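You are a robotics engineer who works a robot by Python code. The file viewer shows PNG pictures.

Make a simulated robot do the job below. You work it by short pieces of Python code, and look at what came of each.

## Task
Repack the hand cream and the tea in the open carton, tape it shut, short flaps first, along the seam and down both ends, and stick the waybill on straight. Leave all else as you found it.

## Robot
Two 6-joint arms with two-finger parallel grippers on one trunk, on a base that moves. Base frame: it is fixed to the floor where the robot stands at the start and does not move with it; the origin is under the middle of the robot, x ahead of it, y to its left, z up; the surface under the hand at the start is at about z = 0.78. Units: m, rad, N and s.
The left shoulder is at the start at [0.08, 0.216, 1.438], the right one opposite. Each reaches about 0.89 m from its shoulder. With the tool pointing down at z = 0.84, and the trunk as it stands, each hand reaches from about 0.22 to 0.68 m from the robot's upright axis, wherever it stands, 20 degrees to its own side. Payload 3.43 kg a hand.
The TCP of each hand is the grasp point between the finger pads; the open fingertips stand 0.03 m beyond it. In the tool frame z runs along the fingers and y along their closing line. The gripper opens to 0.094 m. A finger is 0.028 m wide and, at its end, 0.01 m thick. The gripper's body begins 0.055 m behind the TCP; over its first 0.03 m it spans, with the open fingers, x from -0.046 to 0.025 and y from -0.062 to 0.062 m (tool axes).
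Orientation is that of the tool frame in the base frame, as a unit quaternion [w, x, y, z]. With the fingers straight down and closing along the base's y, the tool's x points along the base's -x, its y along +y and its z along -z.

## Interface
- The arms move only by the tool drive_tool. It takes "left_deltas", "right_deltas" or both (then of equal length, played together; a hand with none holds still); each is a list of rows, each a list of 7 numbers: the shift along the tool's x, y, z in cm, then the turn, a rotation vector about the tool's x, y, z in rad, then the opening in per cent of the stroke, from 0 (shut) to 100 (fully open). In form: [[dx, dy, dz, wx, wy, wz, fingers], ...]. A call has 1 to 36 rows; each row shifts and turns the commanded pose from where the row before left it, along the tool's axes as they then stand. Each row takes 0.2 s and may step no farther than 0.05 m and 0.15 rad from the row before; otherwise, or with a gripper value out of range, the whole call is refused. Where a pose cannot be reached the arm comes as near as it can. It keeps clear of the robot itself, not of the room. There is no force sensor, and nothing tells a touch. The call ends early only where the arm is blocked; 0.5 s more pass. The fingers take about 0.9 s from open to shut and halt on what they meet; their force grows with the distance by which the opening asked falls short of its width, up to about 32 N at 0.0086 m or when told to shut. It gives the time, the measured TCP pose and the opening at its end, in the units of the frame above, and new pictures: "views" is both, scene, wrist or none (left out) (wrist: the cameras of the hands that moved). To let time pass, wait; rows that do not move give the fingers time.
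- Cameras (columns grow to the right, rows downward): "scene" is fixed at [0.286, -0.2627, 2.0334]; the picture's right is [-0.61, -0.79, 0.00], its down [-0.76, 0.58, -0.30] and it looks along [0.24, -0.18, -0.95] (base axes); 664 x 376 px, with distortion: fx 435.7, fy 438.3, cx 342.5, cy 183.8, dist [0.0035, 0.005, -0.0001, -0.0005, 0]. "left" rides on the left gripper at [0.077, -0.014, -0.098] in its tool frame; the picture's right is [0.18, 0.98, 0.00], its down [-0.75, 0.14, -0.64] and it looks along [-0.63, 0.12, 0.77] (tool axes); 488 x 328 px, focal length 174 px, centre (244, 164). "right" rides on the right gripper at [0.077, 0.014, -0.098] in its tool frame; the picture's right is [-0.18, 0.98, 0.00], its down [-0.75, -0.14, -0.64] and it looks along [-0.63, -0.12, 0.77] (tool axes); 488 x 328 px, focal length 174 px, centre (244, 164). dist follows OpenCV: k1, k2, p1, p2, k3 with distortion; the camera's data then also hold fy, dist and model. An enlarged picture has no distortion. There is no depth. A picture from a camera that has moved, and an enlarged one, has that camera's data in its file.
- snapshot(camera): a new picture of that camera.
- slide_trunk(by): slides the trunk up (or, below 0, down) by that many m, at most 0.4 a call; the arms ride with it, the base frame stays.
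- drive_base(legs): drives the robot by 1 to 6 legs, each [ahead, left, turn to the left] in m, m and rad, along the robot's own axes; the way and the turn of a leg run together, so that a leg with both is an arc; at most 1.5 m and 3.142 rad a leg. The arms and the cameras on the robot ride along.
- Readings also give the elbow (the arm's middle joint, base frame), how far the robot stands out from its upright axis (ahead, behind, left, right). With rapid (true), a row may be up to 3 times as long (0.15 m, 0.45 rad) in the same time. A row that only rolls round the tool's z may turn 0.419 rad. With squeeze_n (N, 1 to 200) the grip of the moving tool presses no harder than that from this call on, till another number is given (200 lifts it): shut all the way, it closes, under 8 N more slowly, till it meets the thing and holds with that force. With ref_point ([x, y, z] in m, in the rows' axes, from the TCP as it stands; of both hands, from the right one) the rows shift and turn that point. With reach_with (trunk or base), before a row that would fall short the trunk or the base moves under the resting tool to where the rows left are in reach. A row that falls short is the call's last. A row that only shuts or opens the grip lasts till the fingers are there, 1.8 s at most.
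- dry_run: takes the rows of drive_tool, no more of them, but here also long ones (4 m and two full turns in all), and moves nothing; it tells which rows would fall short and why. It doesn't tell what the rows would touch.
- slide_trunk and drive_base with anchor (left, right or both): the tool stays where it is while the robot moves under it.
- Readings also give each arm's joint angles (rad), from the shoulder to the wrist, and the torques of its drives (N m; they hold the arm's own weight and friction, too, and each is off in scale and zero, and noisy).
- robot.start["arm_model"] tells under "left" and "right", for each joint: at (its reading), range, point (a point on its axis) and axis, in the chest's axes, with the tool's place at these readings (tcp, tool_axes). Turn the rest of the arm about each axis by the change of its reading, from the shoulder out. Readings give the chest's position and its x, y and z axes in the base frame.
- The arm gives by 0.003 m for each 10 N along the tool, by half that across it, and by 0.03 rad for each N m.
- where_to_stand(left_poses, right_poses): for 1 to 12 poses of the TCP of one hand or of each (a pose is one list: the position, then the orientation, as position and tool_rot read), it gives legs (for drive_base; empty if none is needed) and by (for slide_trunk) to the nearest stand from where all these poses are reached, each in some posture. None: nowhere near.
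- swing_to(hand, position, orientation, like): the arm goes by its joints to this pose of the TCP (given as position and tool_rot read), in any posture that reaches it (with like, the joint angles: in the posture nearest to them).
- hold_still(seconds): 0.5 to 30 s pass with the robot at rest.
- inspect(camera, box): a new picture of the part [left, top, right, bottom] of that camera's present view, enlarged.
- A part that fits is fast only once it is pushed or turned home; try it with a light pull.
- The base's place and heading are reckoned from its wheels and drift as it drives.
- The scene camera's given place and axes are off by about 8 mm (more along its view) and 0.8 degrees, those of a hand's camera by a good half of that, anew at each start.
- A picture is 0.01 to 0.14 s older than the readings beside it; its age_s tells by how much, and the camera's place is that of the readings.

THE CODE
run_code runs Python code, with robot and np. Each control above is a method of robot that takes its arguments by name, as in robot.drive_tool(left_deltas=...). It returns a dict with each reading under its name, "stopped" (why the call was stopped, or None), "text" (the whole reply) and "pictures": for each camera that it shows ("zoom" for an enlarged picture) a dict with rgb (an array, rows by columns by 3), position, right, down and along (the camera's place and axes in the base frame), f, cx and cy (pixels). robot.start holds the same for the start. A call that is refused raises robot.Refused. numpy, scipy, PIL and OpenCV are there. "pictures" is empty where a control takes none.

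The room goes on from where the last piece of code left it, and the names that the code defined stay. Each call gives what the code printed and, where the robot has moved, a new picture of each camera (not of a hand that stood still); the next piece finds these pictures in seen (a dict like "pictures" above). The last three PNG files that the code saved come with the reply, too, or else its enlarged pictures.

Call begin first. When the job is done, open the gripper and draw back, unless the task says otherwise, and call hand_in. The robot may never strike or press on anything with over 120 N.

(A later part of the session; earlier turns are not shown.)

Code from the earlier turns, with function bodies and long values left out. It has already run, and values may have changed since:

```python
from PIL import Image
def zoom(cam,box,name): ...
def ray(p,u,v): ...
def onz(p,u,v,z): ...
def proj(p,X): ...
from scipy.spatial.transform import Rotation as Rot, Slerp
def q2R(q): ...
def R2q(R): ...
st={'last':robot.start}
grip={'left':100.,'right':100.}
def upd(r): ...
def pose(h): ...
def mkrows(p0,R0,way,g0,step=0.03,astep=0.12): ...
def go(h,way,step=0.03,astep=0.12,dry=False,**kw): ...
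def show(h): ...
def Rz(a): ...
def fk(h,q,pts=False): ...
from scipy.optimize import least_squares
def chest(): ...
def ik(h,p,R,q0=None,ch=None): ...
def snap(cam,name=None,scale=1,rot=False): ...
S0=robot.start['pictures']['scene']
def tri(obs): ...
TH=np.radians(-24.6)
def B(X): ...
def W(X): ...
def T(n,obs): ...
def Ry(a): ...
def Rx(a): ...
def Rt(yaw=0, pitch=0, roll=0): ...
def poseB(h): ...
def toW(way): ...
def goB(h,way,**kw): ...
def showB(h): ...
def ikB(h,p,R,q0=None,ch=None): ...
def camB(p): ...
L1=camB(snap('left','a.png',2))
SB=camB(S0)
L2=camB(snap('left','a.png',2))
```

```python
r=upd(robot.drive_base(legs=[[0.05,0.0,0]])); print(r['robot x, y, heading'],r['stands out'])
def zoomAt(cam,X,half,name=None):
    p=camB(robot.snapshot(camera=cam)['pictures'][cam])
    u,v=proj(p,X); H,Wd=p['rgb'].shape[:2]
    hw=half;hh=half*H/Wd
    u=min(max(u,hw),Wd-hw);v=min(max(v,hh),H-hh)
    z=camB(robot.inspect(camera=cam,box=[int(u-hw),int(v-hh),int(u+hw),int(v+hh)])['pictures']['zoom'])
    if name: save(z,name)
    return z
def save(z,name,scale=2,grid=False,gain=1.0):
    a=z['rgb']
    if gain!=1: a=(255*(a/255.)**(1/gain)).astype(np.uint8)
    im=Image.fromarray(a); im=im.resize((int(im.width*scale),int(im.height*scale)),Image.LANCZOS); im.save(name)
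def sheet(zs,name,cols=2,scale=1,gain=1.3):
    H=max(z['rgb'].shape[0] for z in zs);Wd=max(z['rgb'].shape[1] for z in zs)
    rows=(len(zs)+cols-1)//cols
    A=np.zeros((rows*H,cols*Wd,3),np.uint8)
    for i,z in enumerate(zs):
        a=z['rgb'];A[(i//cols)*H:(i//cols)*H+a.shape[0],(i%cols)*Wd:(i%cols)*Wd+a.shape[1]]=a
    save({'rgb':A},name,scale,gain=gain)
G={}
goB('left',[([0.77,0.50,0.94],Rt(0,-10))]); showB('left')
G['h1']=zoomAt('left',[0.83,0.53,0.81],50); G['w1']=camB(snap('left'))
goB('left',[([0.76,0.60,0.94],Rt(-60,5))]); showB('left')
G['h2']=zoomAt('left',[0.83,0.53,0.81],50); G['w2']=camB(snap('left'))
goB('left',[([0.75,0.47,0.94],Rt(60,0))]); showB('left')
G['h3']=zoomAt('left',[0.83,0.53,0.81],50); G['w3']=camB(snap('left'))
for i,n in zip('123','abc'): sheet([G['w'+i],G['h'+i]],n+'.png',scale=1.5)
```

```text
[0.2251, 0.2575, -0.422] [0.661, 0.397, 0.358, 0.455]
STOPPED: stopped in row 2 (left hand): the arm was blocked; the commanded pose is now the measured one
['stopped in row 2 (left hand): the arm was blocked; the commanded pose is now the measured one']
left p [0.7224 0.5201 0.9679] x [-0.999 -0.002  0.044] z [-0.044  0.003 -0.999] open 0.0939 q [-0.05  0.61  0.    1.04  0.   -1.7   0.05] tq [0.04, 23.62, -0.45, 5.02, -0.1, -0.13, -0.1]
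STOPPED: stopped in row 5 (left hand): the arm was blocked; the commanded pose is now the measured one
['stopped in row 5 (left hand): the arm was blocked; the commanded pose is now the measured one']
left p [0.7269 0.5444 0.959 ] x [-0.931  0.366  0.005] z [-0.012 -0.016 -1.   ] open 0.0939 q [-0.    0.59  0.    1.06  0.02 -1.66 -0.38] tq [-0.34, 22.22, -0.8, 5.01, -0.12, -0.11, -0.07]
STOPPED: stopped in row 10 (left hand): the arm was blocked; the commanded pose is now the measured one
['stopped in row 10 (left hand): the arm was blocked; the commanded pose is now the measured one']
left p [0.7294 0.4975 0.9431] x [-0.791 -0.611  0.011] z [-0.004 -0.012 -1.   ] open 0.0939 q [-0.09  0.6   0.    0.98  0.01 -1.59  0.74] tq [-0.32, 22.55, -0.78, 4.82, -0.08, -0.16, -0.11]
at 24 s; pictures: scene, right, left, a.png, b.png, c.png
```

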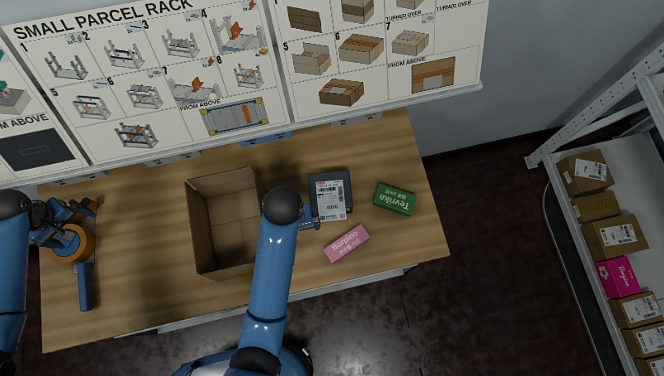

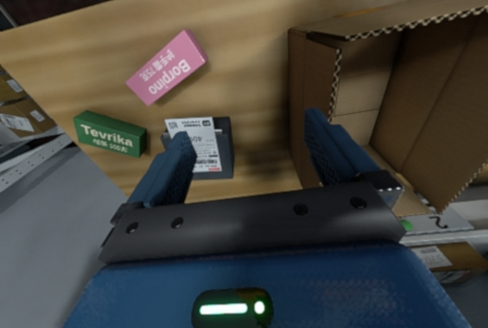

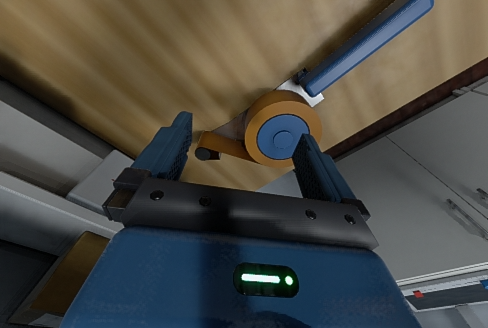

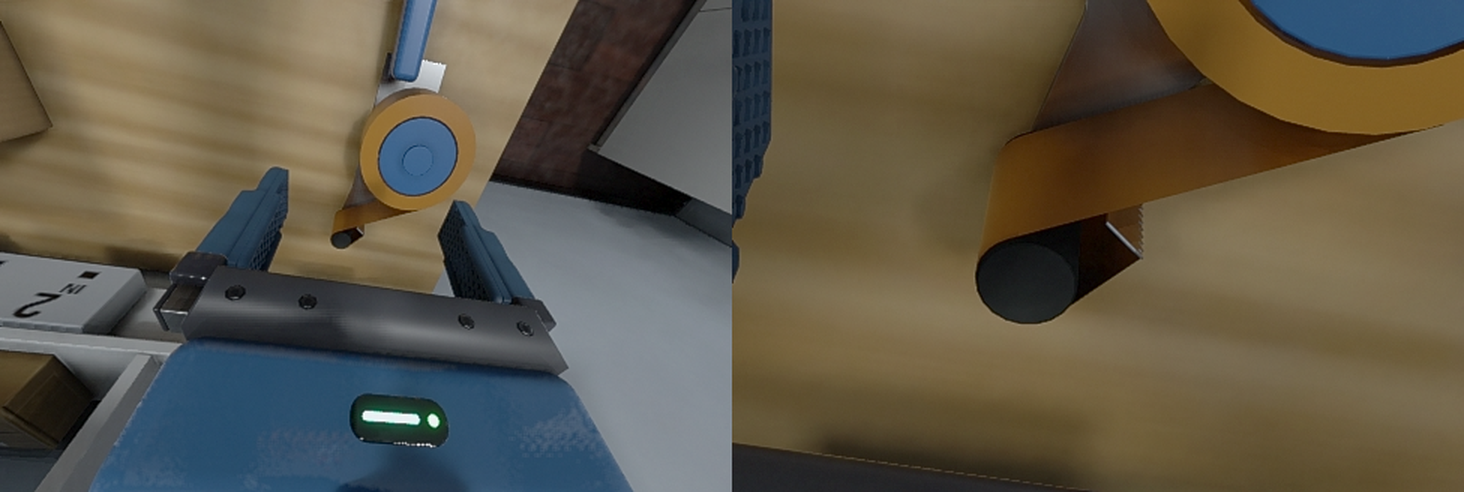

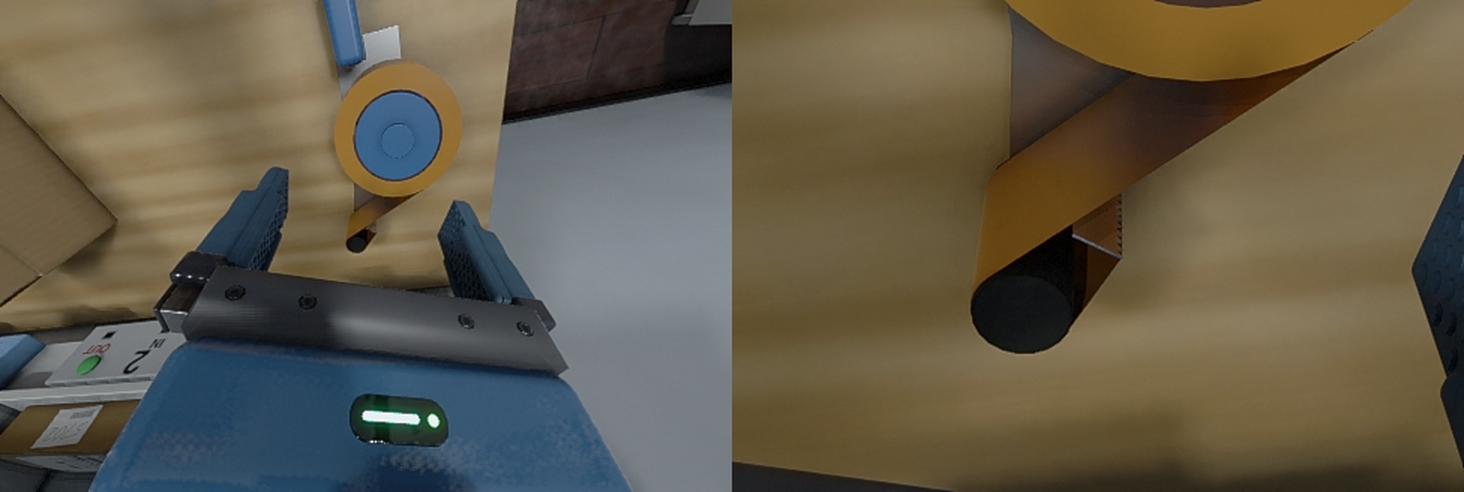

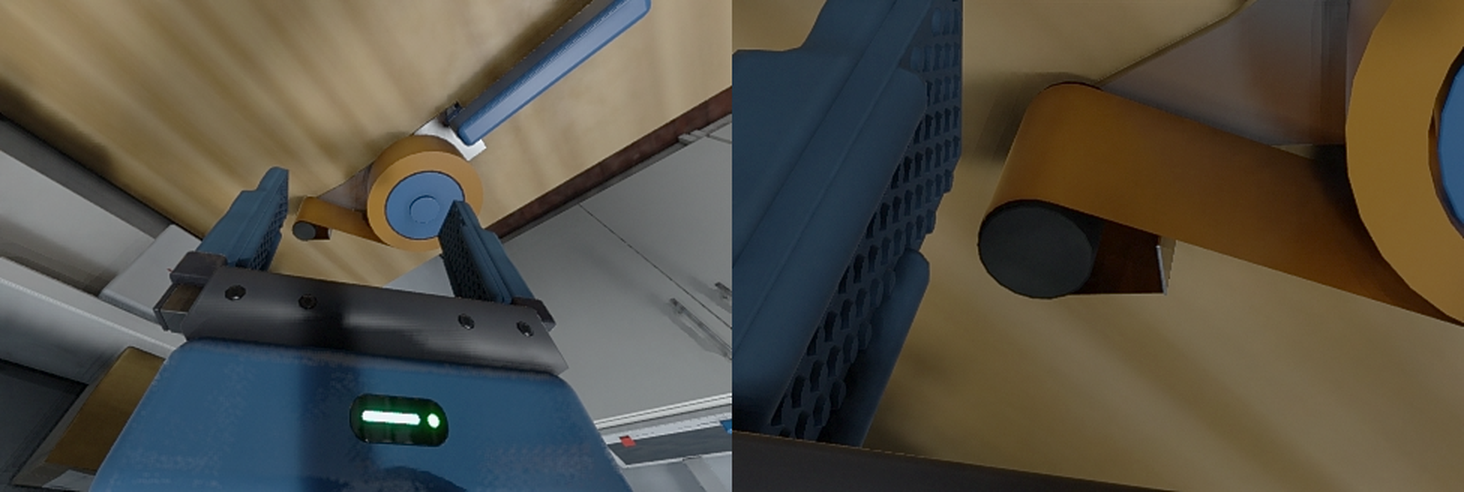

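```python
class Halt(Exception): pass
def goB(h,way,ok=False,**kw):
    r=go(h,toW(way),**kw)
    bad=[l for l in r['text'].split('\n') if 'out of reach' in l or 'blocked' in l]
    if bad or r.get('stopped'):
        print(bad); showB(h)
        if not ok: raise Halt(str(bad))
    return r
goB('left',[([0.66,0.50,0.95],None),([0.60,0.50,0.98],Rt(0,20))]); showB('left')
goB('left',[([0.58,0.62,1.10],Rt(0,70))]); showB('left')
K1=camB(snap('left','a.png',2))
goB('left',[([0.58,0.45,1.25],Rt(0,70))]); showB('left')
K2=camB(snap('left','b.png',2))
for z in [1.1,1.15,1.2,1.25]: print(z,onz(SB,0,192,z).round(3),onz(SB,483,88,z).round(3))
```

```text
left p [0.5991 0.4996 0.98  ] x [-0.94   0.001 -0.342] z [ 0.342  0.002 -0.94 ] open 0.0939 q [-0.14  0.02  0.    1.91 -0.04 -1.58  0.12] tq [-0.74, 11.94, -0.54, 5.3, -0.22, 0.35, -0.07]
left p [0.5793 0.6197 1.0973] x [-0.34  -0.003 -0.94 ] z [ 0.94   0.001 -0.34 ] open 0.0939 q [ 0.33 -0.35  0.    2.24  0.48 -0.74 -0.49] tq [-1.06, 4.84, -0.69, 6.18, 0.18, 1.1, -0.05]
left p [0.5818 0.4494 1.2511] x [-0.341 -0.004 -0.94 ] z [ 0.94   0.003 -0.341] open 0.0939 q [-0.43 -0.08  0.    2.56 -0.41 -1.31  0.26] tq [0.15, 8.33, -0.67, 4.39, -0.33, 1.2, -0.1]
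1.1 [0.807 0.56  1.1  ] [ 0.813 -0.57   1.1  ]
1.15 [0.784 0.523 1.15 ] [ 0.789 -0.545  1.15 ]
1.2 [0.76  0.487 1.2  ] [ 0.765 -0.521  1.2  ]
1.25 [0.737 0.451 1.25 ] [ 0.742 -0.497  1.25 ]
at 31 s; pictures: scene, left, a.png, b.png
```

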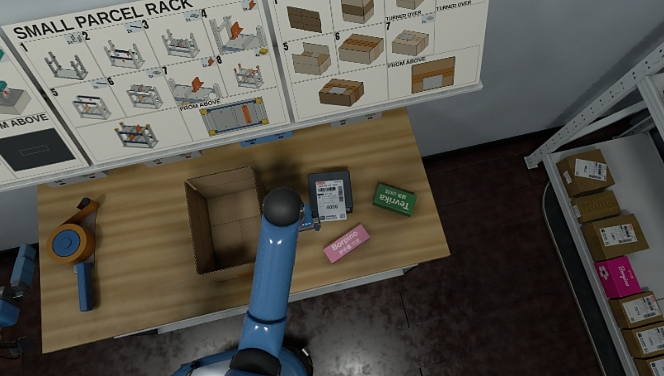

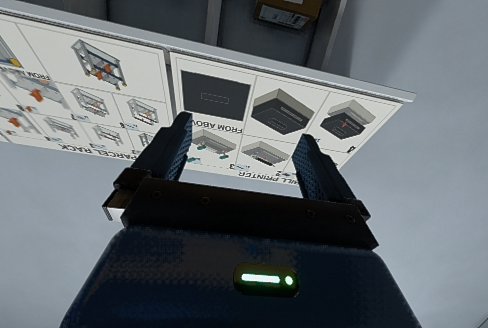

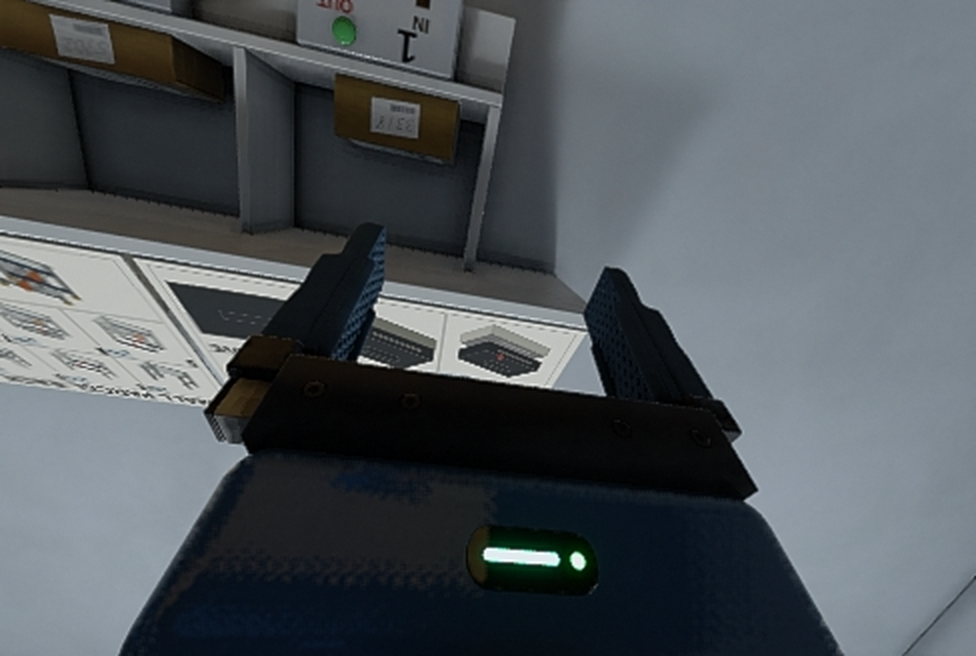

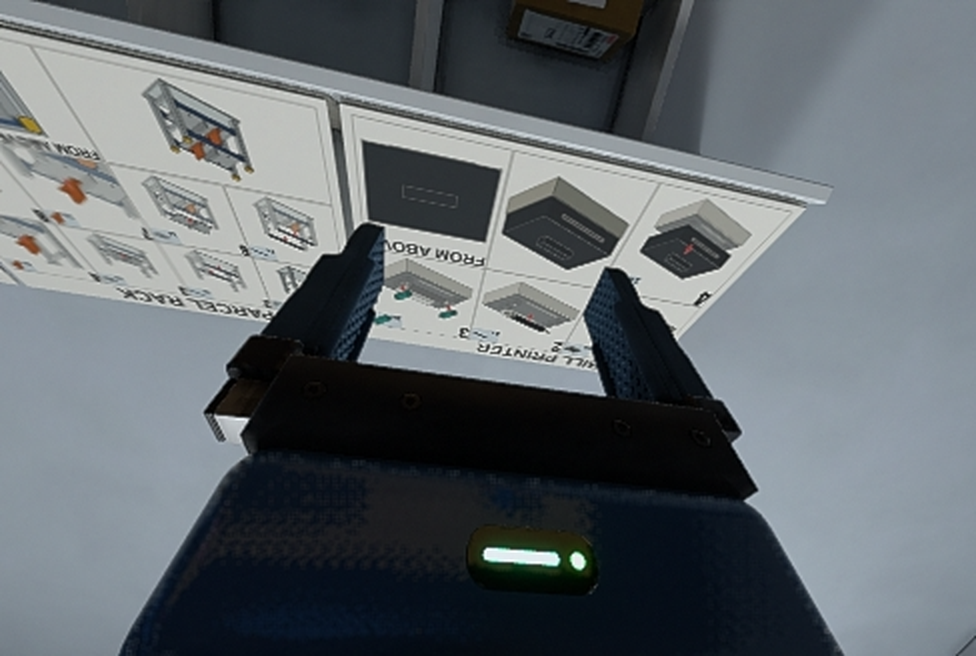

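```python
def T(n,obs):
    X,e=tri(obs); print(n,X.round(4),e); return X
T('ledge corner low',[(K2,833/2,187/2),(L2,868/2,570/2)])
T('ledge corner top',[(K2,828/2,203/2),(L2,866/2,591/2)])
T('poster gap',[(K2,336/2,100/2),(K1,132/2,255/2)])
T('rack top front left',[(K2,647/2,139/2),(K1,470/2,269/2),(L1,566/2,371/2)])
T('rack low front left',[(K1,502/2,95/2),(L1,583/2,218/2)])
T('green btn',[(K1,343/2,30/2),(L1,456/2,174/2),(L2,518/2,312/2)])
s=1.5
def px(x,y): return (x/s-488,y/s)
rc=T('roller top centre',[(G['h1'],*px(1026,279)),(G['h2'],*px(1021,315)),(G['h3'],*px(1035,249))])
bt=T('blade tip top',[(G['h1'],*px(1142,257)),(G['h2'],*px(1121,256)),(G['h3'],*px(1166,293))])
bb=T('blade base top',[(G['h1'],*px(1107,223)),(G['h2'],*px(1073,236)),(G['h3'],*px(1159,246))])
hub=T('hub top',[(G['w1'],418/s,160/s),(G['w2'],396/s,141/s),(G['w3'],425/s,210/s)])
pc=T('plate corner',[(G['w1'],446/s,64/s),(G['w2'],399/s,27/s),(G['w3'],486/s,148/s)])
print(np.linalg.norm(onz(G['h1'],*px(976,279),rc[2])-onz(G['h1'],*px(1077,279),rc[2]))/2)
print(np.linalg.norm(onz(G['w1'],366/s,158/s,hub[2]-0.005)-onz(G['w1'],476/s,158/s,hub[2]-0.005))/2)
```

```text
ledge corner low [0.7878 0.7724 1.1412] [0.0012, 0.0012]
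ledge corner top [0.7872 0.7706 1.1564] [0.0016, 0.0016]
poster gap [0.7924 0.3251 1.1578] [0.0005, 0.0005]
rack top front left [0.8468 0.6172 1.1298] [0.0094, 0.0049, 0.0056]
rack low front left [0.8777 0.6267 0.9541] [0.0016, 0.0016]
green btn [0.8781 0.4689 0.9298] [0.003, 0.0009, 0.0023]
roller top centre [0.8251 0.5115 0.8349] [0.0007, 0.0014, 0.0008]
blade tip top [0.8136 0.5365 0.8348] [0.0002, 0.0007, 0.0007]
blade base top [0.8058 0.5272 0.8353] [0.0002, 0.001, 0.0009]
hub top [0.7217 0.5674 0.8385] [0.0007, 0.0007, 0.0003]
plate corner [0.6508 0.581  0.785 ] [0.0012, 0.0017, 0.0006]
0.011502314870137037
0.05001908548921828
at 31 s; pictures: none, as the robot has not moved
```

```python
goB('left',[([0.52,0.58,1.15],Rt(0,55))]); showB('left')
r=upd(robot.drive_base(legs=[[0.0,-0.23,0]])); xy=r['robot x, y, heading']; print(B([xy[0],xy[1],0]),xy[2]-TH,r['stands out'])
showB('left'); showB('right')
R1=camB(snap('right','a.png',2))
sz=camB(zoom('scene',[300,160,430,275],'b.png'))
```

```text
['left hand out of reach, approached as far as the arm can: row 1 (row 1: joint 3 at its end (1 is at the shoulder); short by 0.029 m and 0.035 rad)']
left p [0.582  0.4507 1.2495] x [-0.34  -0.003 -0.94 ] z [ 0.94   0.001 -0.34 ] open 0.0939 q [-0.43 -0.09  0.    2.56 -0.41 -1.3   0.27] tq [-0.74, 8.0, -0.8, 4.52, -0.45, 1.22, -0.02]
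Traceback (most recent call last):
  File "code16", line 1, in <module>
    goB('left',[([0.52,0.58,1.15],Rt(0,55))]); showB('left')
    ~~~^^^^^^^^^^^^^^^^^^^^^^^^^^^^^^^^^^^^^^
  File "code14", line 7, in goB
    if not ok: raise Halt(str(bad))
               ^^^^^^^^^^^^^^^^^^^^
Halt: ['left hand out of reach, approached as far as the arm can: row 1 (row 1: joint 3 at its end (1 is at the shoulder); short by 0.029 m and 0.035 rad)']
at 32 s; pictures: scene
```

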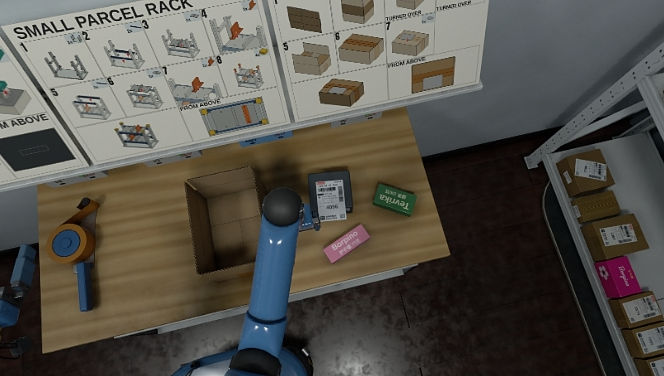

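```python
OBST={'shelf':([0.787,-0.57,1.138],[1.1,0.78,1.6]),'rack':([0.87,-0.5,0.87],[1.1,0.64,1.14]),'bench':([0.473,-0.47,0.72],[0.95,0.68,0.78])}
def boxd(P,lo,hi):
    P=np.atleast_2d(P);d=np.maximum(np.array(lo)-P,P-np.array(hi))
    return np.linalg.norm(np.maximum(d,0),axis=1)+np.minimum(d.max(1),0)
def hand_spheres(h,p,R,op=0.094):
    S=[]
    sy=-0.014 if h=='left' else 0.014
    for x in(-0.036,0.015):
        for y in(-0.052,0,0.052):
            for z in(-0.065,-0.10,-0.13): S.append((x,y,z,0.012))
    S+= [(0.077,sy,-0.098,0.028),(0.06,sy,-0.12,0.03),(0,0,-0.15,0.05),(0,0,-0.205,0.06)]
    for s in(-1,1):
        for x in(-0.009,0.009):
            S.append((x,s*(op/2+0.005),0.025,0.005))
        for z in(0.0,-0.02,-0.04): S.append((0,s*(op/2+0.01),z,0.014))
    S=np.array(S); return p+S[:,:3]@R.T,S[:,3]
def arm_spheres(h,q,ch=None,op=0.094):
    c,C=ch if ch is not None else chest()
    p,R,P=fk(h,q,True); M=Rz(-TH)
    pB=M@(c+C@p);RB=M@C@R;P=[M@(c+C@x) for x in P]
    X,r=hand_spheres(h,pB,RB,op)
    Y=[P[3]+(P[5]-P[3])*t for t in np.linspace(0,1,7)]+[P[1]+(P[3]-P[1])*t for t in np.linspace(0,0.85,5)]
    return np.vstack([X,Y]),np.r_[r,[0.065]*2+[0.055]*5+[0.065]*5]
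def clear(h,q,ch=None,op=0.094,extra={}):
    X,r=arm_spheres(h,q,ch,op)
    return {k:float((boxd(X,*b)-r).min()) for k,b in {**OBST,**extra}.items()}
def check(h,way,start=None,q0=None,ch=None,verbose=True,other=None,extra={}):
    p,R=start if start is not None else poseB(h)
    q=np.array(q0 if q0 is not None else st['last'][h+'_joint angles'],float)
    way=[list(w)+[None]*(4-len(w)) for w in way]
    rows,_=mkrows(p,R,[(w[0],w[1],w[2],None) for w in way],grip[h],0.03,0.15)
    mn={};err=0;mar=9;jump=0;p=np.array(p,float)
    for rw in rows:
        p=p+R@np.array(rw[:3])/100;R=R@Rot.from_rotvec(rw[3:6]).as_matrix()
        q1,e,m=ikB(h,p,R,q,ch); jump=max(jump,np.abs(q1-q).max());q=q1;err=max(err,e);mar=min(mar,m)
        cl=clear(h,q,ch,rw[6]/100*0.094,extra)
        if other is not None:
            X,r=arm_spheres(h,q,ch,rw[6]/100*0.094);Y,s=other
            cl['other']=float((np.linalg.norm(X[:,None]-Y[None],axis=2)-r[:,None]-s[None]).min())
        for k,v in cl.items(): mn[k]=min(mn.get(k,9),v)
    if verbose: print('check',h,'err %.4f margin %.2f jump %.2f'%(err,mar,jump),{k:round(v,3) for k,v in mn.items()},'qend',q.round(2))
    return err,mar,mn,q
def cur_spheres(h): return arm_spheres(h,st['last'][h+'_joint angles'],None,st['last'][h+'_opening'])
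def mv(h,way,force=False,**kw):
    o='left' if h=='right' else 'right'
    err,mar,mn,q=check(h,way,other=cur_spheres(o),verbose=False)
    if not force and (err>0.003 or mn['shelf']<0.01 or mn['rack']<0.005 or mn['bench']<-0.003 or mn['other']<0.0):
        print('REFUSED by me',round(err,4),round(mar,2),mn,q.round(2)); raise Halt('precheck')
    r=goB(h,way,**kw); showB(h); return r
mv('left',[([0.60,0.52,1.15],Rt(0,55))])
r=upd(robot.drive_base(legs=[[0.0,-0.23,0]])); xy=r['robot x, y, heading']; print(B([xy[0],xy[1],0]),xy[2]-TH,r['stands out'])
showB('left'); showB('right')
R1=camB(snap('right','a.png',2))
sz=camB(zoom('scene',[300,160,430,275],'b.png'))
```

```text
left p [0.5987 0.5205 1.1513] x [-0.575  0.003 -0.818] z [ 0.818  0.001 -0.575] open 0.0939 q [-0.11 -0.13  0.    2.4  -0.08 -1.31  0.07] tq [-0.44, 8.8, -0.94, 5.53, -0.17, 0.84, -0.12]
[0.10256933 0.09282258 0.        ] 0.018350995990605135 [0.536, 0.397, 0.366, 0.457]
left p [0.6028 0.2885 1.1499] x [-0.575  0.003 -0.818] z [ 0.818  0.006 -0.575] open 0.0939 q [-0.11 -0.13  0.    2.4  -0.08 -1.31  0.07] tq [-0.56, 8.58, -0.71, 5.3, -0.3, 0.91, -0.06]
right p [ 0.5935 -0.2912  1.0157] x [-1.    -0.017  0.   ] z [-0.     0.002 -1.   ] open 0.094 q [ 0.42  0.29  0.    1.72  0.   -2.01 -0.42] tq [0.19, 13.5, -0.93, 6.22, 0.17, -0.19, -0.04]
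at 36 s; pictures: scene, right, left, a.png, b.png
```

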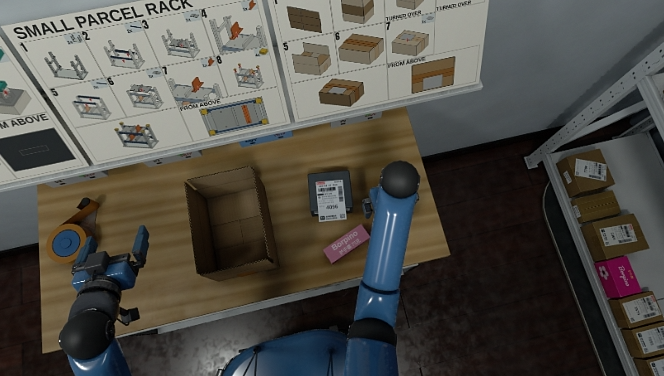

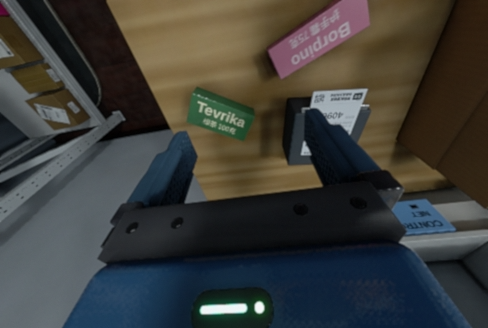

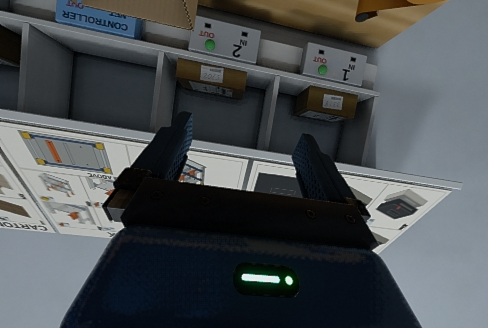

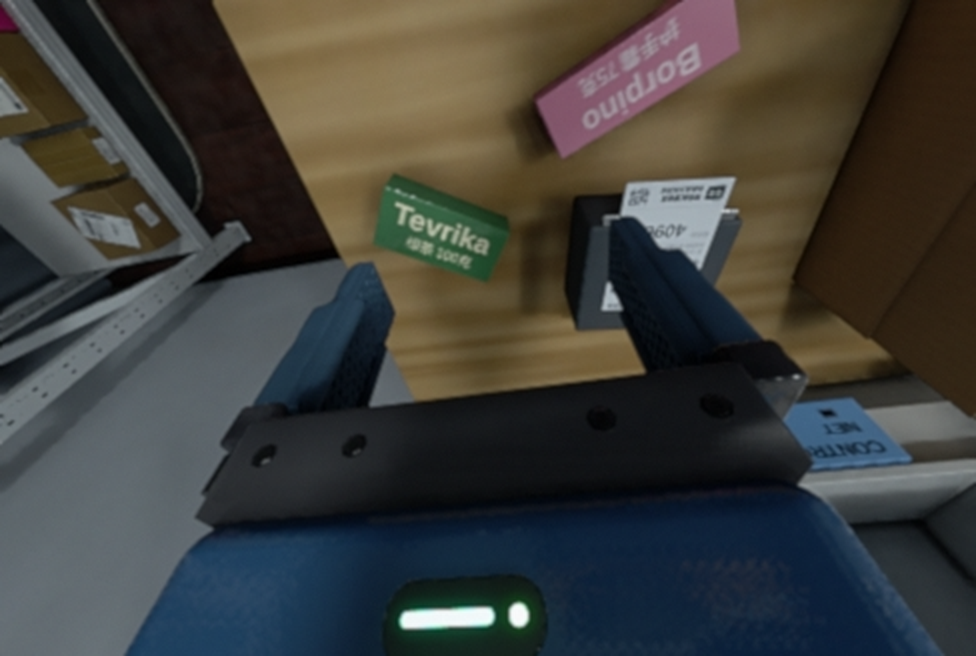

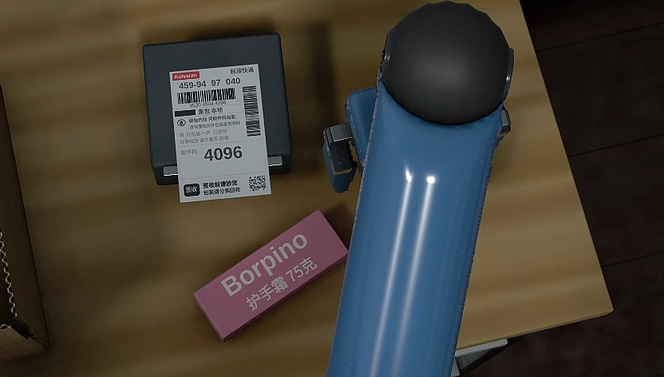

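```python
RV=[]
def view(h,X,half,lst):
    z=zoomAt(h,X,half); p,R=poseB(h); z['tp']=p; z['tR']=R; lst.append(z); return z
tg=[0.63,-0.22,0.82]
for p,R in [([0.60,-0.24,0.98],Rt(0,-3)),([0.60,-0.28,0.96],Rt(55,0)),([0.66,-0.27,0.96],Rt(105,-5)),([0.60,-0.19,0.96],Rt(-55,0)),([0.55,-0.22,0.95],Rt(0,15)),([0.60,-0.33,0.96],Rt(-10,0))]:
    mv('right',[(p,R)]); view('right',tg,130,RV)
sheet(RV,'a.png',cols=3,scale=1)
```

```text
right p [ 0.6006 -0.2375  0.9801] x [-0.999 -0.002  0.054] z [-0.054 -0.006 -0.999] open 0.094 q [ 0.29  0.26  0.    1.64 -0.02 -1.96 -0.28] tq [0.6, 13.04, -1.01, 6.56, 0.18, -0.25, -0.04]
right p [ 0.6003 -0.2807  0.9617] x [-0.569 -0.823 -0.001] z [-0.003  0.003 -1.   ] open 0.094 q [ 0.39  0.26  0.    1.58  0.   -1.85 -1.34] tq [0.58, 13.17, -1.33, 6.52, 0.04, -0.22, 0.02]
right p [ 0.6579 -0.2706  0.9584] x [ 0.253 -0.964  0.086] z [ 0.025 -0.083 -0.996] open 0.094 q [ 0.3   0.38  0.    1.4  -0.08 -1.73 -2.12] tq [0.2, 14.98, -1.14, 6.58, 0.01, -0.08, 0.06]
right p [ 0.6018 -0.1902  0.9604] x [-0.569  0.822 -0.001] z [-0.001 -0.002 -1.   ] open 0.094 q [ 0.19  0.2   0.    1.67 -0.   -1.86  0.79] tq [0.36, 12.55, -0.88, 6.4, 0.19, -0.17, -0.06]
right p [ 0.5488 -0.2193  0.9497] x [-0.966 -0.004 -0.259] z [ 0.259  0.002 -0.966] open 0.094 q [ 0.34 -0.07  0.    1.93  0.08 -1.61 -0.31] tq [-0.12, 7.68, -0.94, 6.24, 0.11, 0.25, 0.01]
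right p [ 0.6002 -0.3301  0.9605] x [-0.984  0.179  0.001] z [-0.     0.002 -1.   ] open 0.094 q [ 0.49  0.32  0.    1.5   0.   -1.82 -0.29] tq [0.17, 14.78, -0.83, 6.4, 0.06, -0.13, 0.04]
at 52 s; pictures: scene, right, a.png
```

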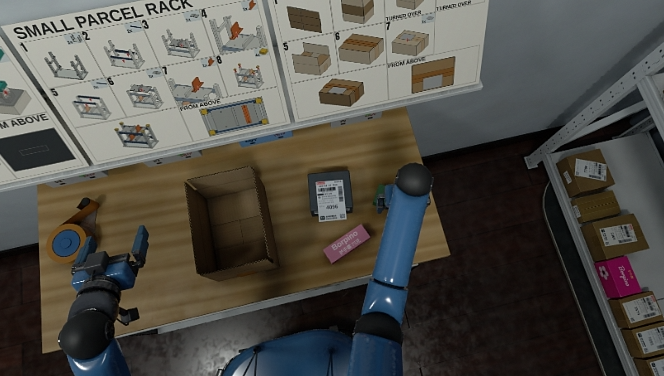

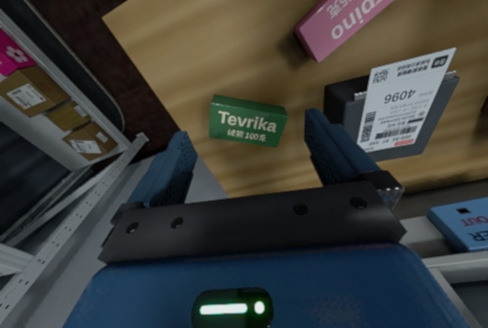

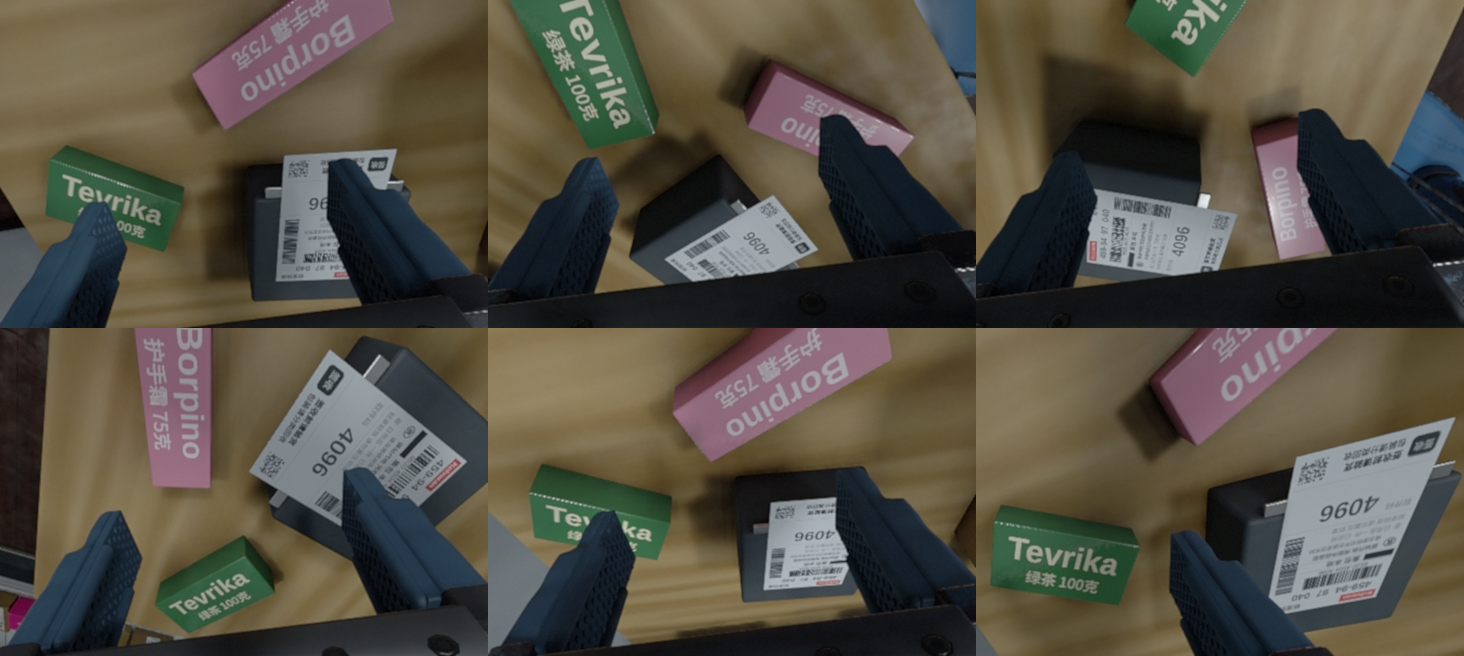

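```python
def cell(x,y,cols=3,w=488,h=328): 
    return int(y//h)*cols+int(x//w),x%w,y%h
PT={'labNR':[(284,155),(775,196),(1238,215),(249,470),(770,501),(1289,457)],
'labNL':[(397,149),(818,249),(330,350),(1455,418)],
'labFR':[(275,280),(665,260),(763,589),(1272,611)],
'crRF':[(225,129),(746,122),(211,488),(710,460),(1195,445)],
'crRN':[(193,72),(773,68),(152,486),(673,412),(1150,381)],
'crLF':[(891,357),(1280,259)],
'teaFL':[(165,250),(584,148),(274,590),(657,558),(1121,605)],
'teaNL':[(184,202),(655,133),(1194,75),(247,545),(671,521),(1139,545)],
'teaNR':[(49,160),(159,586),(530,492),(995,522)],
'teaFR':[(45,212),(190,632),(534,537),(990,587)]}
def corr(z,d):
    o=dict(z); Rc=np.array([z['right'],z['down'],z['along']]).T
    o['position']=z['position']+Rc@d[:3]
    Rn=Rc@Rot.from_rotvec(d[3:6]).as_matrix()
    o['right'],o['down'],o['along']=Rn.T
    return o
def BA(OB,prior=(0.005,0.009)):
    names=list(OB); X0=[tri(OB[n])[0] for n in names]
    def f(x):
        d=x[:6];X=x[6:].reshape(-1,3);res=[]
        for n,P in zip(names,X):
            for z,u,v in OB[n]:
                res+=list((proj(corr(z,d),P)-[u,v])/z['f']/0.004)
        return np.r_[res,d[:3]/prior[0],d[3:]/prior[1]]
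    x0=np.r_[np.zeros(6),np.ravel(X0)]
    s=least_squares(f,x0,loss='soft_l1')
    print('rms before',np.sqrt(np.mean(f(x0)[:-6]**2)),'after',np.sqrt(np.mean(s.fun[:-6]**2)),'d',s.x[:6].round(4))
    print('sd',np.sqrt(np.diag(np.linalg.inv(s.jac.T@s.jac)))[:6].round(4))
    return s.x[:6],dict(zip(names,s.x[6:].reshape(-1,3))),dict(zip(names,X0))
OB={n:[(RV[cell(*p)[0]],*cell(*p)[1:]) for p in l] for n,l in PT.items()}
dR,XR,XR0=BA(OB)
for n in XR: print(n,XR[n].round(4),XR0[n].round(4))
```

```text
rms before 2.1388803365155016 after 1.999866739842163 d [-0.003   0.0017  0.0007 -0.0066  0.0074  0.0015]
sd [0.0018 0.0024 0.002  0.0066 0.0065 0.0044]
labNR [ 0.6175 -0.1943  0.8548] [ 0.6159 -0.1922  0.851 ]
labNL [ 0.6266 -0.1176  0.8566] [ 0.626  -0.1142  0.8512]
labFR [ 0.7251 -0.2077  0.8618] [ 0.725  -0.2061  0.8571]
crRF [ 0.6045 -0.2342  0.8129] [ 0.6035 -0.2329  0.807 ]
crRN [ 0.5621 -0.252   0.8126] [ 0.5601 -0.2512  0.8062]
crLF [ 0.5542 -0.1147  0.8168] [ 0.5529 -0.1126  0.8114]
teaFL [ 0.7112 -0.313   0.8135] [ 0.7109 -0.3127  0.8083]
teaNL [ 0.6611 -0.2819  0.8126] [ 0.6612 -0.2811  0.8037]
teaNR [ 0.6041 -0.3834  0.8118] [ 0.6039 -0.3854  0.7962]
teaFR [ 0.6519 -0.4125  0.8142] [ 0.65   -0.4124  0.8098]
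at 52 s; pictures: none, as the robot has not moved
```

```python
for i,z in enumerate(RV):
    print(i,[(n,(proj(corr(z,dR),XR[n])-[u,v]).round(1).tolist()) for n in OB for zz,u,v in OB[n] if zz is z])
    print('  cam in tool',(z['tR'].T@(z['position']-z['tp'])).round(4),(z['tR'].T@z['along']).round(4),z['f'],z['cx'],z['cy'])
print(st['last']['text'])
```

```text
0 [('labNR', [0.4, -0.7]), ('labNL', [0.9, -0.0]), ('labFR', [1.2, -1.0]), ('crRF', [-0.7, 0.1]), ('crRN', [-2.2, 1.1]), ('teaFL', [-0.8, 1.4]), ('teaNL', [-1.4, 0.0]), ('teaNR', [1.5, 0.1]), ('teaFR', [-0.1, 3.7])]
  cam in tool [ 0.0751  0.0135 -0.0999] [-0.6309 -0.1176  0.767 ] 327.0 214.0 263.5
1 [('labNR', [-2.9, -2.8]), ('labNL', [-0.9, 0.3]), ('labFR', [2.7, -0.7]), ('crRF', [-0.3, 2.5]), ('crRN', [1.6, -0.3]), ('teaFL', [3.1, 0.1]), ('teaNL', [-0.6, -0.8])]
  cam in tool [ 0.0759  0.0134 -0.0985] [-0.6302 -0.1206  0.767 ] 326.6 217.8 219.3
2 [('labNR', [-1.4, -3.6]), ('crLF', [0.4, -1.2]), ('teaNL', [-3.5, 0.8])]
  cam in tool [ 0.077   0.0113 -0.0996] [-0.6295 -0.118   0.768 ] 326.6 208.4 213.7
3 [('labNR', [-0.6, 1.4]), ('labNL', [-0.0, 0.4]), ('crRF', [-1.4, -0.9]), ('crRN', [0.8, -0.4]), ('teaFL', [1.9, 0.5]), ('teaNL', [-1.0, 7.4]), ('teaNR', [-1.6, 17.4]), ('teaFR', [-0.3, 0.5])]
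  cam in tool [ 0.0781  0.0158 -0.0999] [-0.6309 -0.1169  0.767 ] 327.0 229.0 244.7
4 [('labNR', [1.1, 0.9]), ('labFR', [0.6, 1.4]), ('crRF', [0.4, -0.1]), ('crRN', [-1.5, -1.1]), ('crLF', [0.5, 0.3]), ('teaFL', [0.4, 0.0]), ('teaNL', [1.0, -0.8]), ('teaNR', [0.8, -1.0]), ('teaFR', [0.5, -0.5])]
  cam in tool [ 0.076   0.0132 -0.0992] [-0.6313 -0.1198  0.7663] 327.0 234.6 244.7
5 [('labNR', [4.9, -0.8]), ('labNL', [-0.3, -0.6]), ('labFR', [-4.9, 2.8]), ('crRF', [-0.5, 0.2]), ('crRN', [7.0, 0.6]), ('teaFL', [-3.6, -1.0]), ('teaNL', [1.1, -1.0]), ('teaNR', [-0.8, 0.5]), ('teaFR', [-0.2, -1.2])]
  cam in tool [ 0.0748  0.0146 -0.0989] [-0.6332 -0.119   0.7648] 327.0 80.7 307.8
clock: 51.5
left_position: [0.6692, 0.0126, 1.1502]
left_tool_rot: [0.45, 0.189, 0.867, -0.096]
left_opening: 0.0939
left_joint angles: [-0.106, -0.133, 0.0, 2.4, -0.08, -1.311, 0.072]
left_joint torques: [-0.61, 8.73, -0.82, 5.37, -0.19, 0.97, -0.1]
left_elbow: [0.2843, 0.2171, 1.0935]
right_position: [0.4083, -0.55, 0.9605]
right_tool_rot: [0.0, 0.3, 0.954, 0.001]
right_opening: 0.094
right_joint angles: [0.49, 0.316, 0.0, 1.499, 0.002, -1.815, -0.291]
right_joint torques: [0.17, 14.78, -0.83, 6.4, 0.06, -0.13, 0.04]
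right_elbow: [0.213, -0.2995, 1.1265]
right joints allow a turn about the tool's z of: [3.316, -2.618]
trunk travel left (down, up): [-0.789, 0.051]
robot x, y, heading: [0.132, 0.0419, -0.411]
stands out: [0.542, 0.397, 0.366, 0.498]
chest position: [0.1333, 0.0433, 1.4577]
chest axes: [[0.9166, -0.3997, -0.0004], [0.3997, 0.9166, 0.0003], [0.0003, -0.0004, 1.0]]
at 52 s; pictures: none, as the robot has not moved
```

```python
PT['teaNL'].remove((247,545));PT['teaNR'].remove((159,586));PT['crRN'].remove((1150,381))
OB={n:[(RV[cell(*p)[0]],*cell(*p)[1:]) for p in l] for n,l in PT.items()}
dR,XR,XR0=BA(OB)
for n in XR: print(n,XR[n].round(4),XR0[n].round(4))
tea=np.mean([XR[k] for k in['teaFL','teaNL','teaNR','teaFR']],0)
ta=(XR['teaFL']-XR['teaFR']+XR['teaNL']-XR['teaNR'])/2; print('tea',tea,np.linalg.norm(ta),np.degrees(np.arctan2(ta[1],ta[0])),np.linalg.norm(XR['teaFL']-XR['teaNL']))
cr=(XR['crRN']+XR['crLF'])/2; ca=XR['crLF']-XR['crRF']; print('cream',cr,np.linalg.norm(ca),np.degrees(np.arctan2(ca[1],ca[0])),np.linalg.norm(XR['crRF']-XR['crRN']))
# table height from bottom corners
print(tri([(corr(RV[3],dR),247,536-328),(corr(RV[0],dR),185,187),(corr(RV[5],dR),1134-976,528-328),(corr(RV[4],dR),671-488,496-328)]))
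```

```text
rms before 1.5454325090227021 after 1.1431231256801742 d [-0.003   0.0024  0.0022 -0.0022  0.0078 -0.0026]
sd [0.0017 0.0023 0.0019 0.0061 0.0065 0.0044]
labNR [ 0.6174 -0.1946  0.8542] [ 0.6159 -0.1922  0.851 ]
labNL [ 0.6263 -0.1181  0.8556] [ 0.626  -0.1142  0.8512]
labFR [ 0.7244 -0.2076  0.8612] [ 0.725  -0.2061  0.8571]
crRF [ 0.6045 -0.2346  0.8123] [ 0.6035 -0.2329  0.807 ]
crRN [ 0.5623 -0.2517  0.8133] [ 0.5605 -0.2508  0.8069]
crLF [ 0.5545 -0.1153  0.8158] [ 0.5529 -0.1126  0.8114]
teaFL [ 0.7108 -0.3124  0.8131] [ 0.7109 -0.3127  0.8083]
teaNL [ 0.6598 -0.2824  0.8146] [ 0.6592 -0.2821  0.8088]
teaNR [ 0.6031 -0.3819  0.8155] [ 0.5993 -0.3801  0.8147]
teaFR [ 0.6526 -0.4126  0.8133] [ 0.65   -0.4124  0.8098]
tea [ 0.6565608  -0.34730844  0.81412351] 0.11517313796309285 60.065212749783356 0.05927476055382259
cream [ 0.55838048 -0.18349961  0.81458797] 0.12950677405010202 112.76546349014794 0.045580649942412906
(array([ 0.66171018, -0.2825389 ,  0.77982359]), [0.0026, 0.001, 0.0015, 0.0017])
at 52 s; pictures: none, as the robot has not moved
```

```python
CAL={'right':dR,'left':np.zeros(6)}
def shot(h,X=None,half=None):
    z=camB(snap(h)) if X is None else zoomAt(h,X,half)
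    if h in CAL:
        z=corr(z,CAL[h]); p,R=poseB(h); z['tp']=p; z['tR']=R
    return z
mv('left',[([0.58,0.45,1.10],Rt(0,50))])
C=[]
mv('right',[([0.60,-0.2,1.0],Rt(30,0)),([0.62,-0.10,1.0],Rt(80,0))]); C.append(shot('right'))
mv('right',[([0.60,-0.05,1.03],Rt(40,10)),([0.56,0.09,1.04],Rt(0,15))]); C.append(shot('right'))
save(C[0],'a.png');save(C[1],'b.png')
```

```text
left p [0.5757 0.4512 1.1009] x [-0.641 -0.001 -0.768] z [ 0.768 -0.001 -0.641] open 0.0939 q [ 0.5  -0.13  0.    2.26  0.4  -1.35 -0.45] tq [-1.04, 8.53, -0.55, 5.76, 0.2, 0.92, -0.06]
right p [ 0.6205 -0.1001  0.9984] x [-0.167 -0.986  0.002] z [-0.001 -0.002 -1.   ] open 0.094 q [-0.02  0.26  0.    1.71  0.   -1.97 -1.36] tq [0.23, 12.87, -0.92, 6.32, 0.06, -0.22, 0.0]
right p [0.5588 0.0902 1.0422] x [-0.965  0.002 -0.262] z [ 0.262  0.    -0.965] open 0.094 q [-0.56  0.15  0.    1.97 -0.15 -1.9   0.52] tq [0.47, 10.99, -1.12, 6.29, 0.04, 0.23, -0.04]
at 60 s; pictures: scene, right, left, a.png, b.png
```

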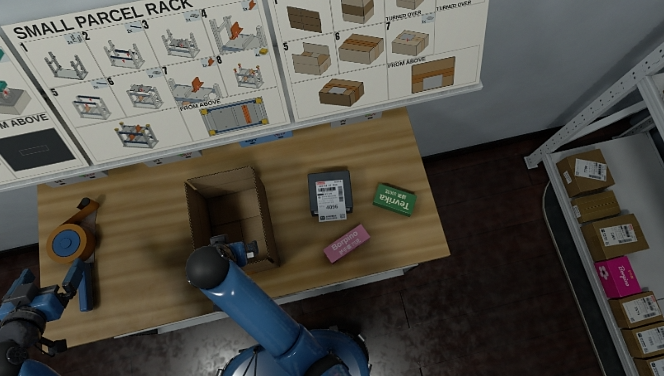

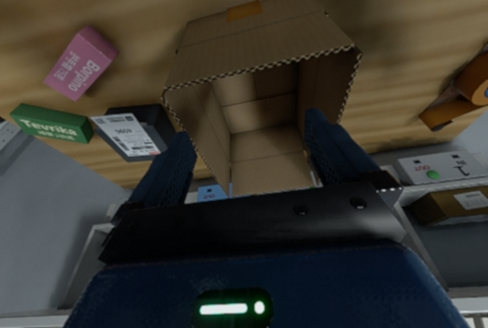

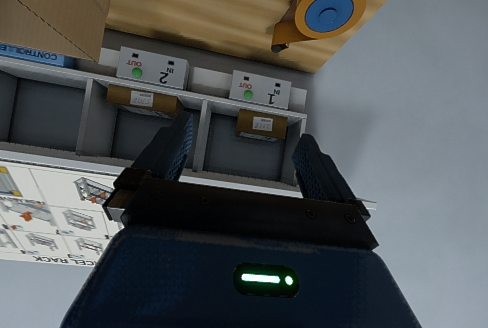

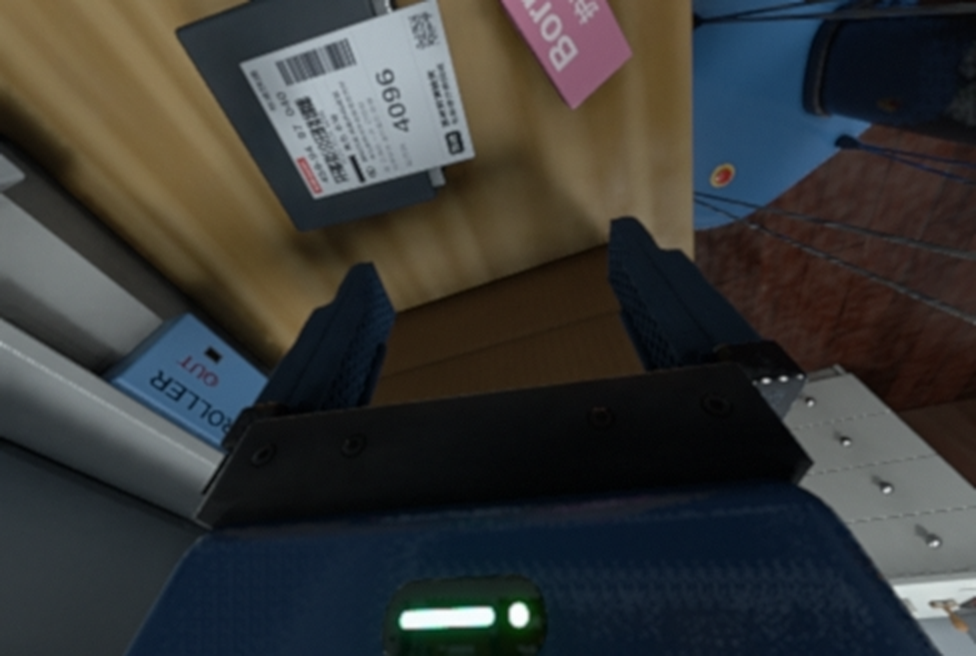

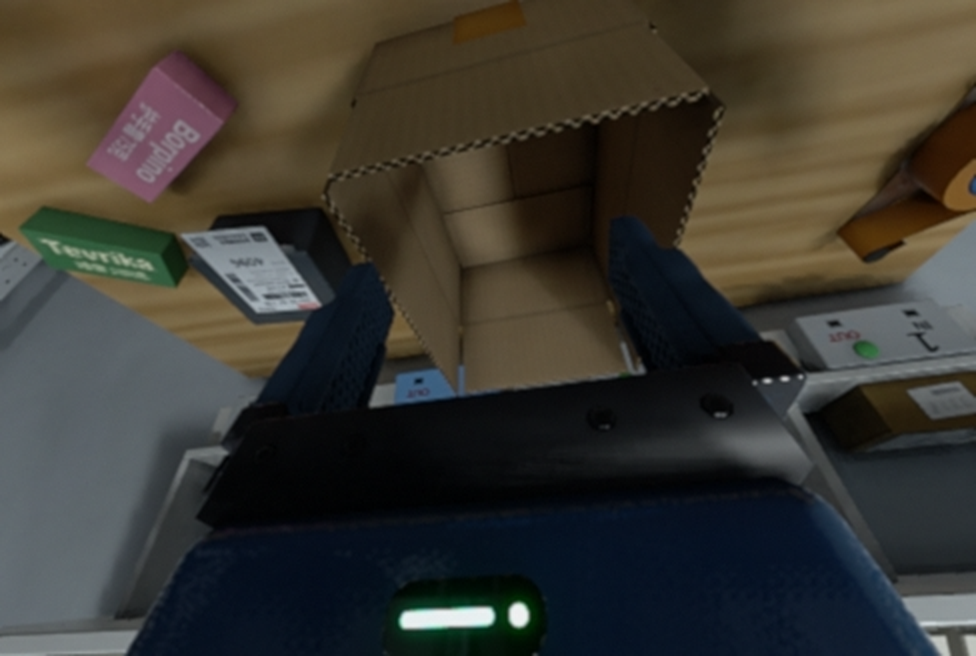

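```python
c=C[1]
print('botNR',onz(c,376/2,43/2,0.78))
for z in [0.95,0.955,0.96]:
    print(z,'R near',onz(c,326/2,194/2,z).round(4),'R far',onz(c,457/2,395/2,z).round(4),'L near',onz(c,722/2,106/2,z).round(4),'short',onz(c,330/2,179/2,z).round(4),onz(c,708/2,92/2,z).round(4))
for z in [0.87,0.875]: print(z,onz(c,354/2,103/2,z).round(4),onz(c,652/2,24/2,z).round(4))
print(onz(C[0],398/2,313/2,0.78),onz(C[0],608/2,243/2,0.78))
print(onz(c,462/2,268/2,0.786),onz(c,592/2,246/2,0.786))
check('right',[([0.665,0.015,1.01],Rt(0,0)),([0.665,0.015,0.935],None),([0.64,0.07,0.935],Rt(-30,0)),([0.51,0.19,0.935],Rt(-90,0)),([0.51,0.19,1.0],Rt(-90,0))],other=cur_spheres('left'))
```

```text
botNR [0.54283324 0.01910909 0.78      ]
0.95 R near [0.5575 0.0084 0.95  ] R far [0.8215 0.0133 0.95  ] L near [0.5526 0.2037 0.95  ] short [0.5501 0.0149 0.95  ] [0.5453 0.1953 0.95  ]
0.955 R near [0.5546 0.0112 0.955 ] R far [0.8108 0.016  0.955 ] L near [0.55   0.2007 0.955 ] short [0.5475 0.0175 0.955 ] [0.5428 0.1925 0.955 ]
0.96 R near [0.5518 0.014  0.96  ] R far [0.8001 0.0187 0.96  ] L near [0.5473 0.1977 0.96  ] short [0.5449 0.0201 0.96  ] [0.5403 0.1898 0.96  ]
0.87 [0.5475 0.0149 0.87  ] [0.5418 0.1958 0.87  ]
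0.875 [0.5458 0.0166 0.875 ] [0.5402 0.1939 0.875 ]
[0.77843136 0.02447849 0.78      ] [0.53950359 0.0181909  0.78      ]
[0.78654466 0.02905787 0.786     ] [0.78522369 0.19816934 0.786     ]
check right err 0.0000 margin 0.05 jump 0.21 {'shelf': 0.062, 'rack': 0.145, 'bench': 0.125, 'other': 0.088} qend [-0.74  0.29  0.    1.66 -0.   -1.95  2.33]
at 60 s; pictures: none, as the robot has not moved
```

```python
mv('right',[([0.62,0.03,1.03],Rt(0,5)),([0.665,0.019,1.01],Rt(1,0),60)])
mv('right',[([0.665,0.019,0.935],None,60)],step=0.02)
save(shot('right'),'a.png')
```

```text
right p [0.6642 0.0202 1.0087] x [-1.    -0.017 -0.001] z [ 0.001  0.006 -1.   ] open 0.056 q [-0.26  0.43  0.    1.48  0.   -1.9   0.27] tq [-0.32, 15.78, -0.9, 6.8, 0.03, -0.13, 0.03]
right p [0.6651 0.0172 0.9343] x [-1.    -0.015 -0.001] z [ 0.001  0.004 -1.   ] open 0.056 q [-0.26  0.41  0.    1.28  0.   -1.69  0.26] tq [-0.3, 15.57, -1.03, 6.73, 0.08, -0.09, 0.02]
at 63 s; pictures: scene, right, a.png
```

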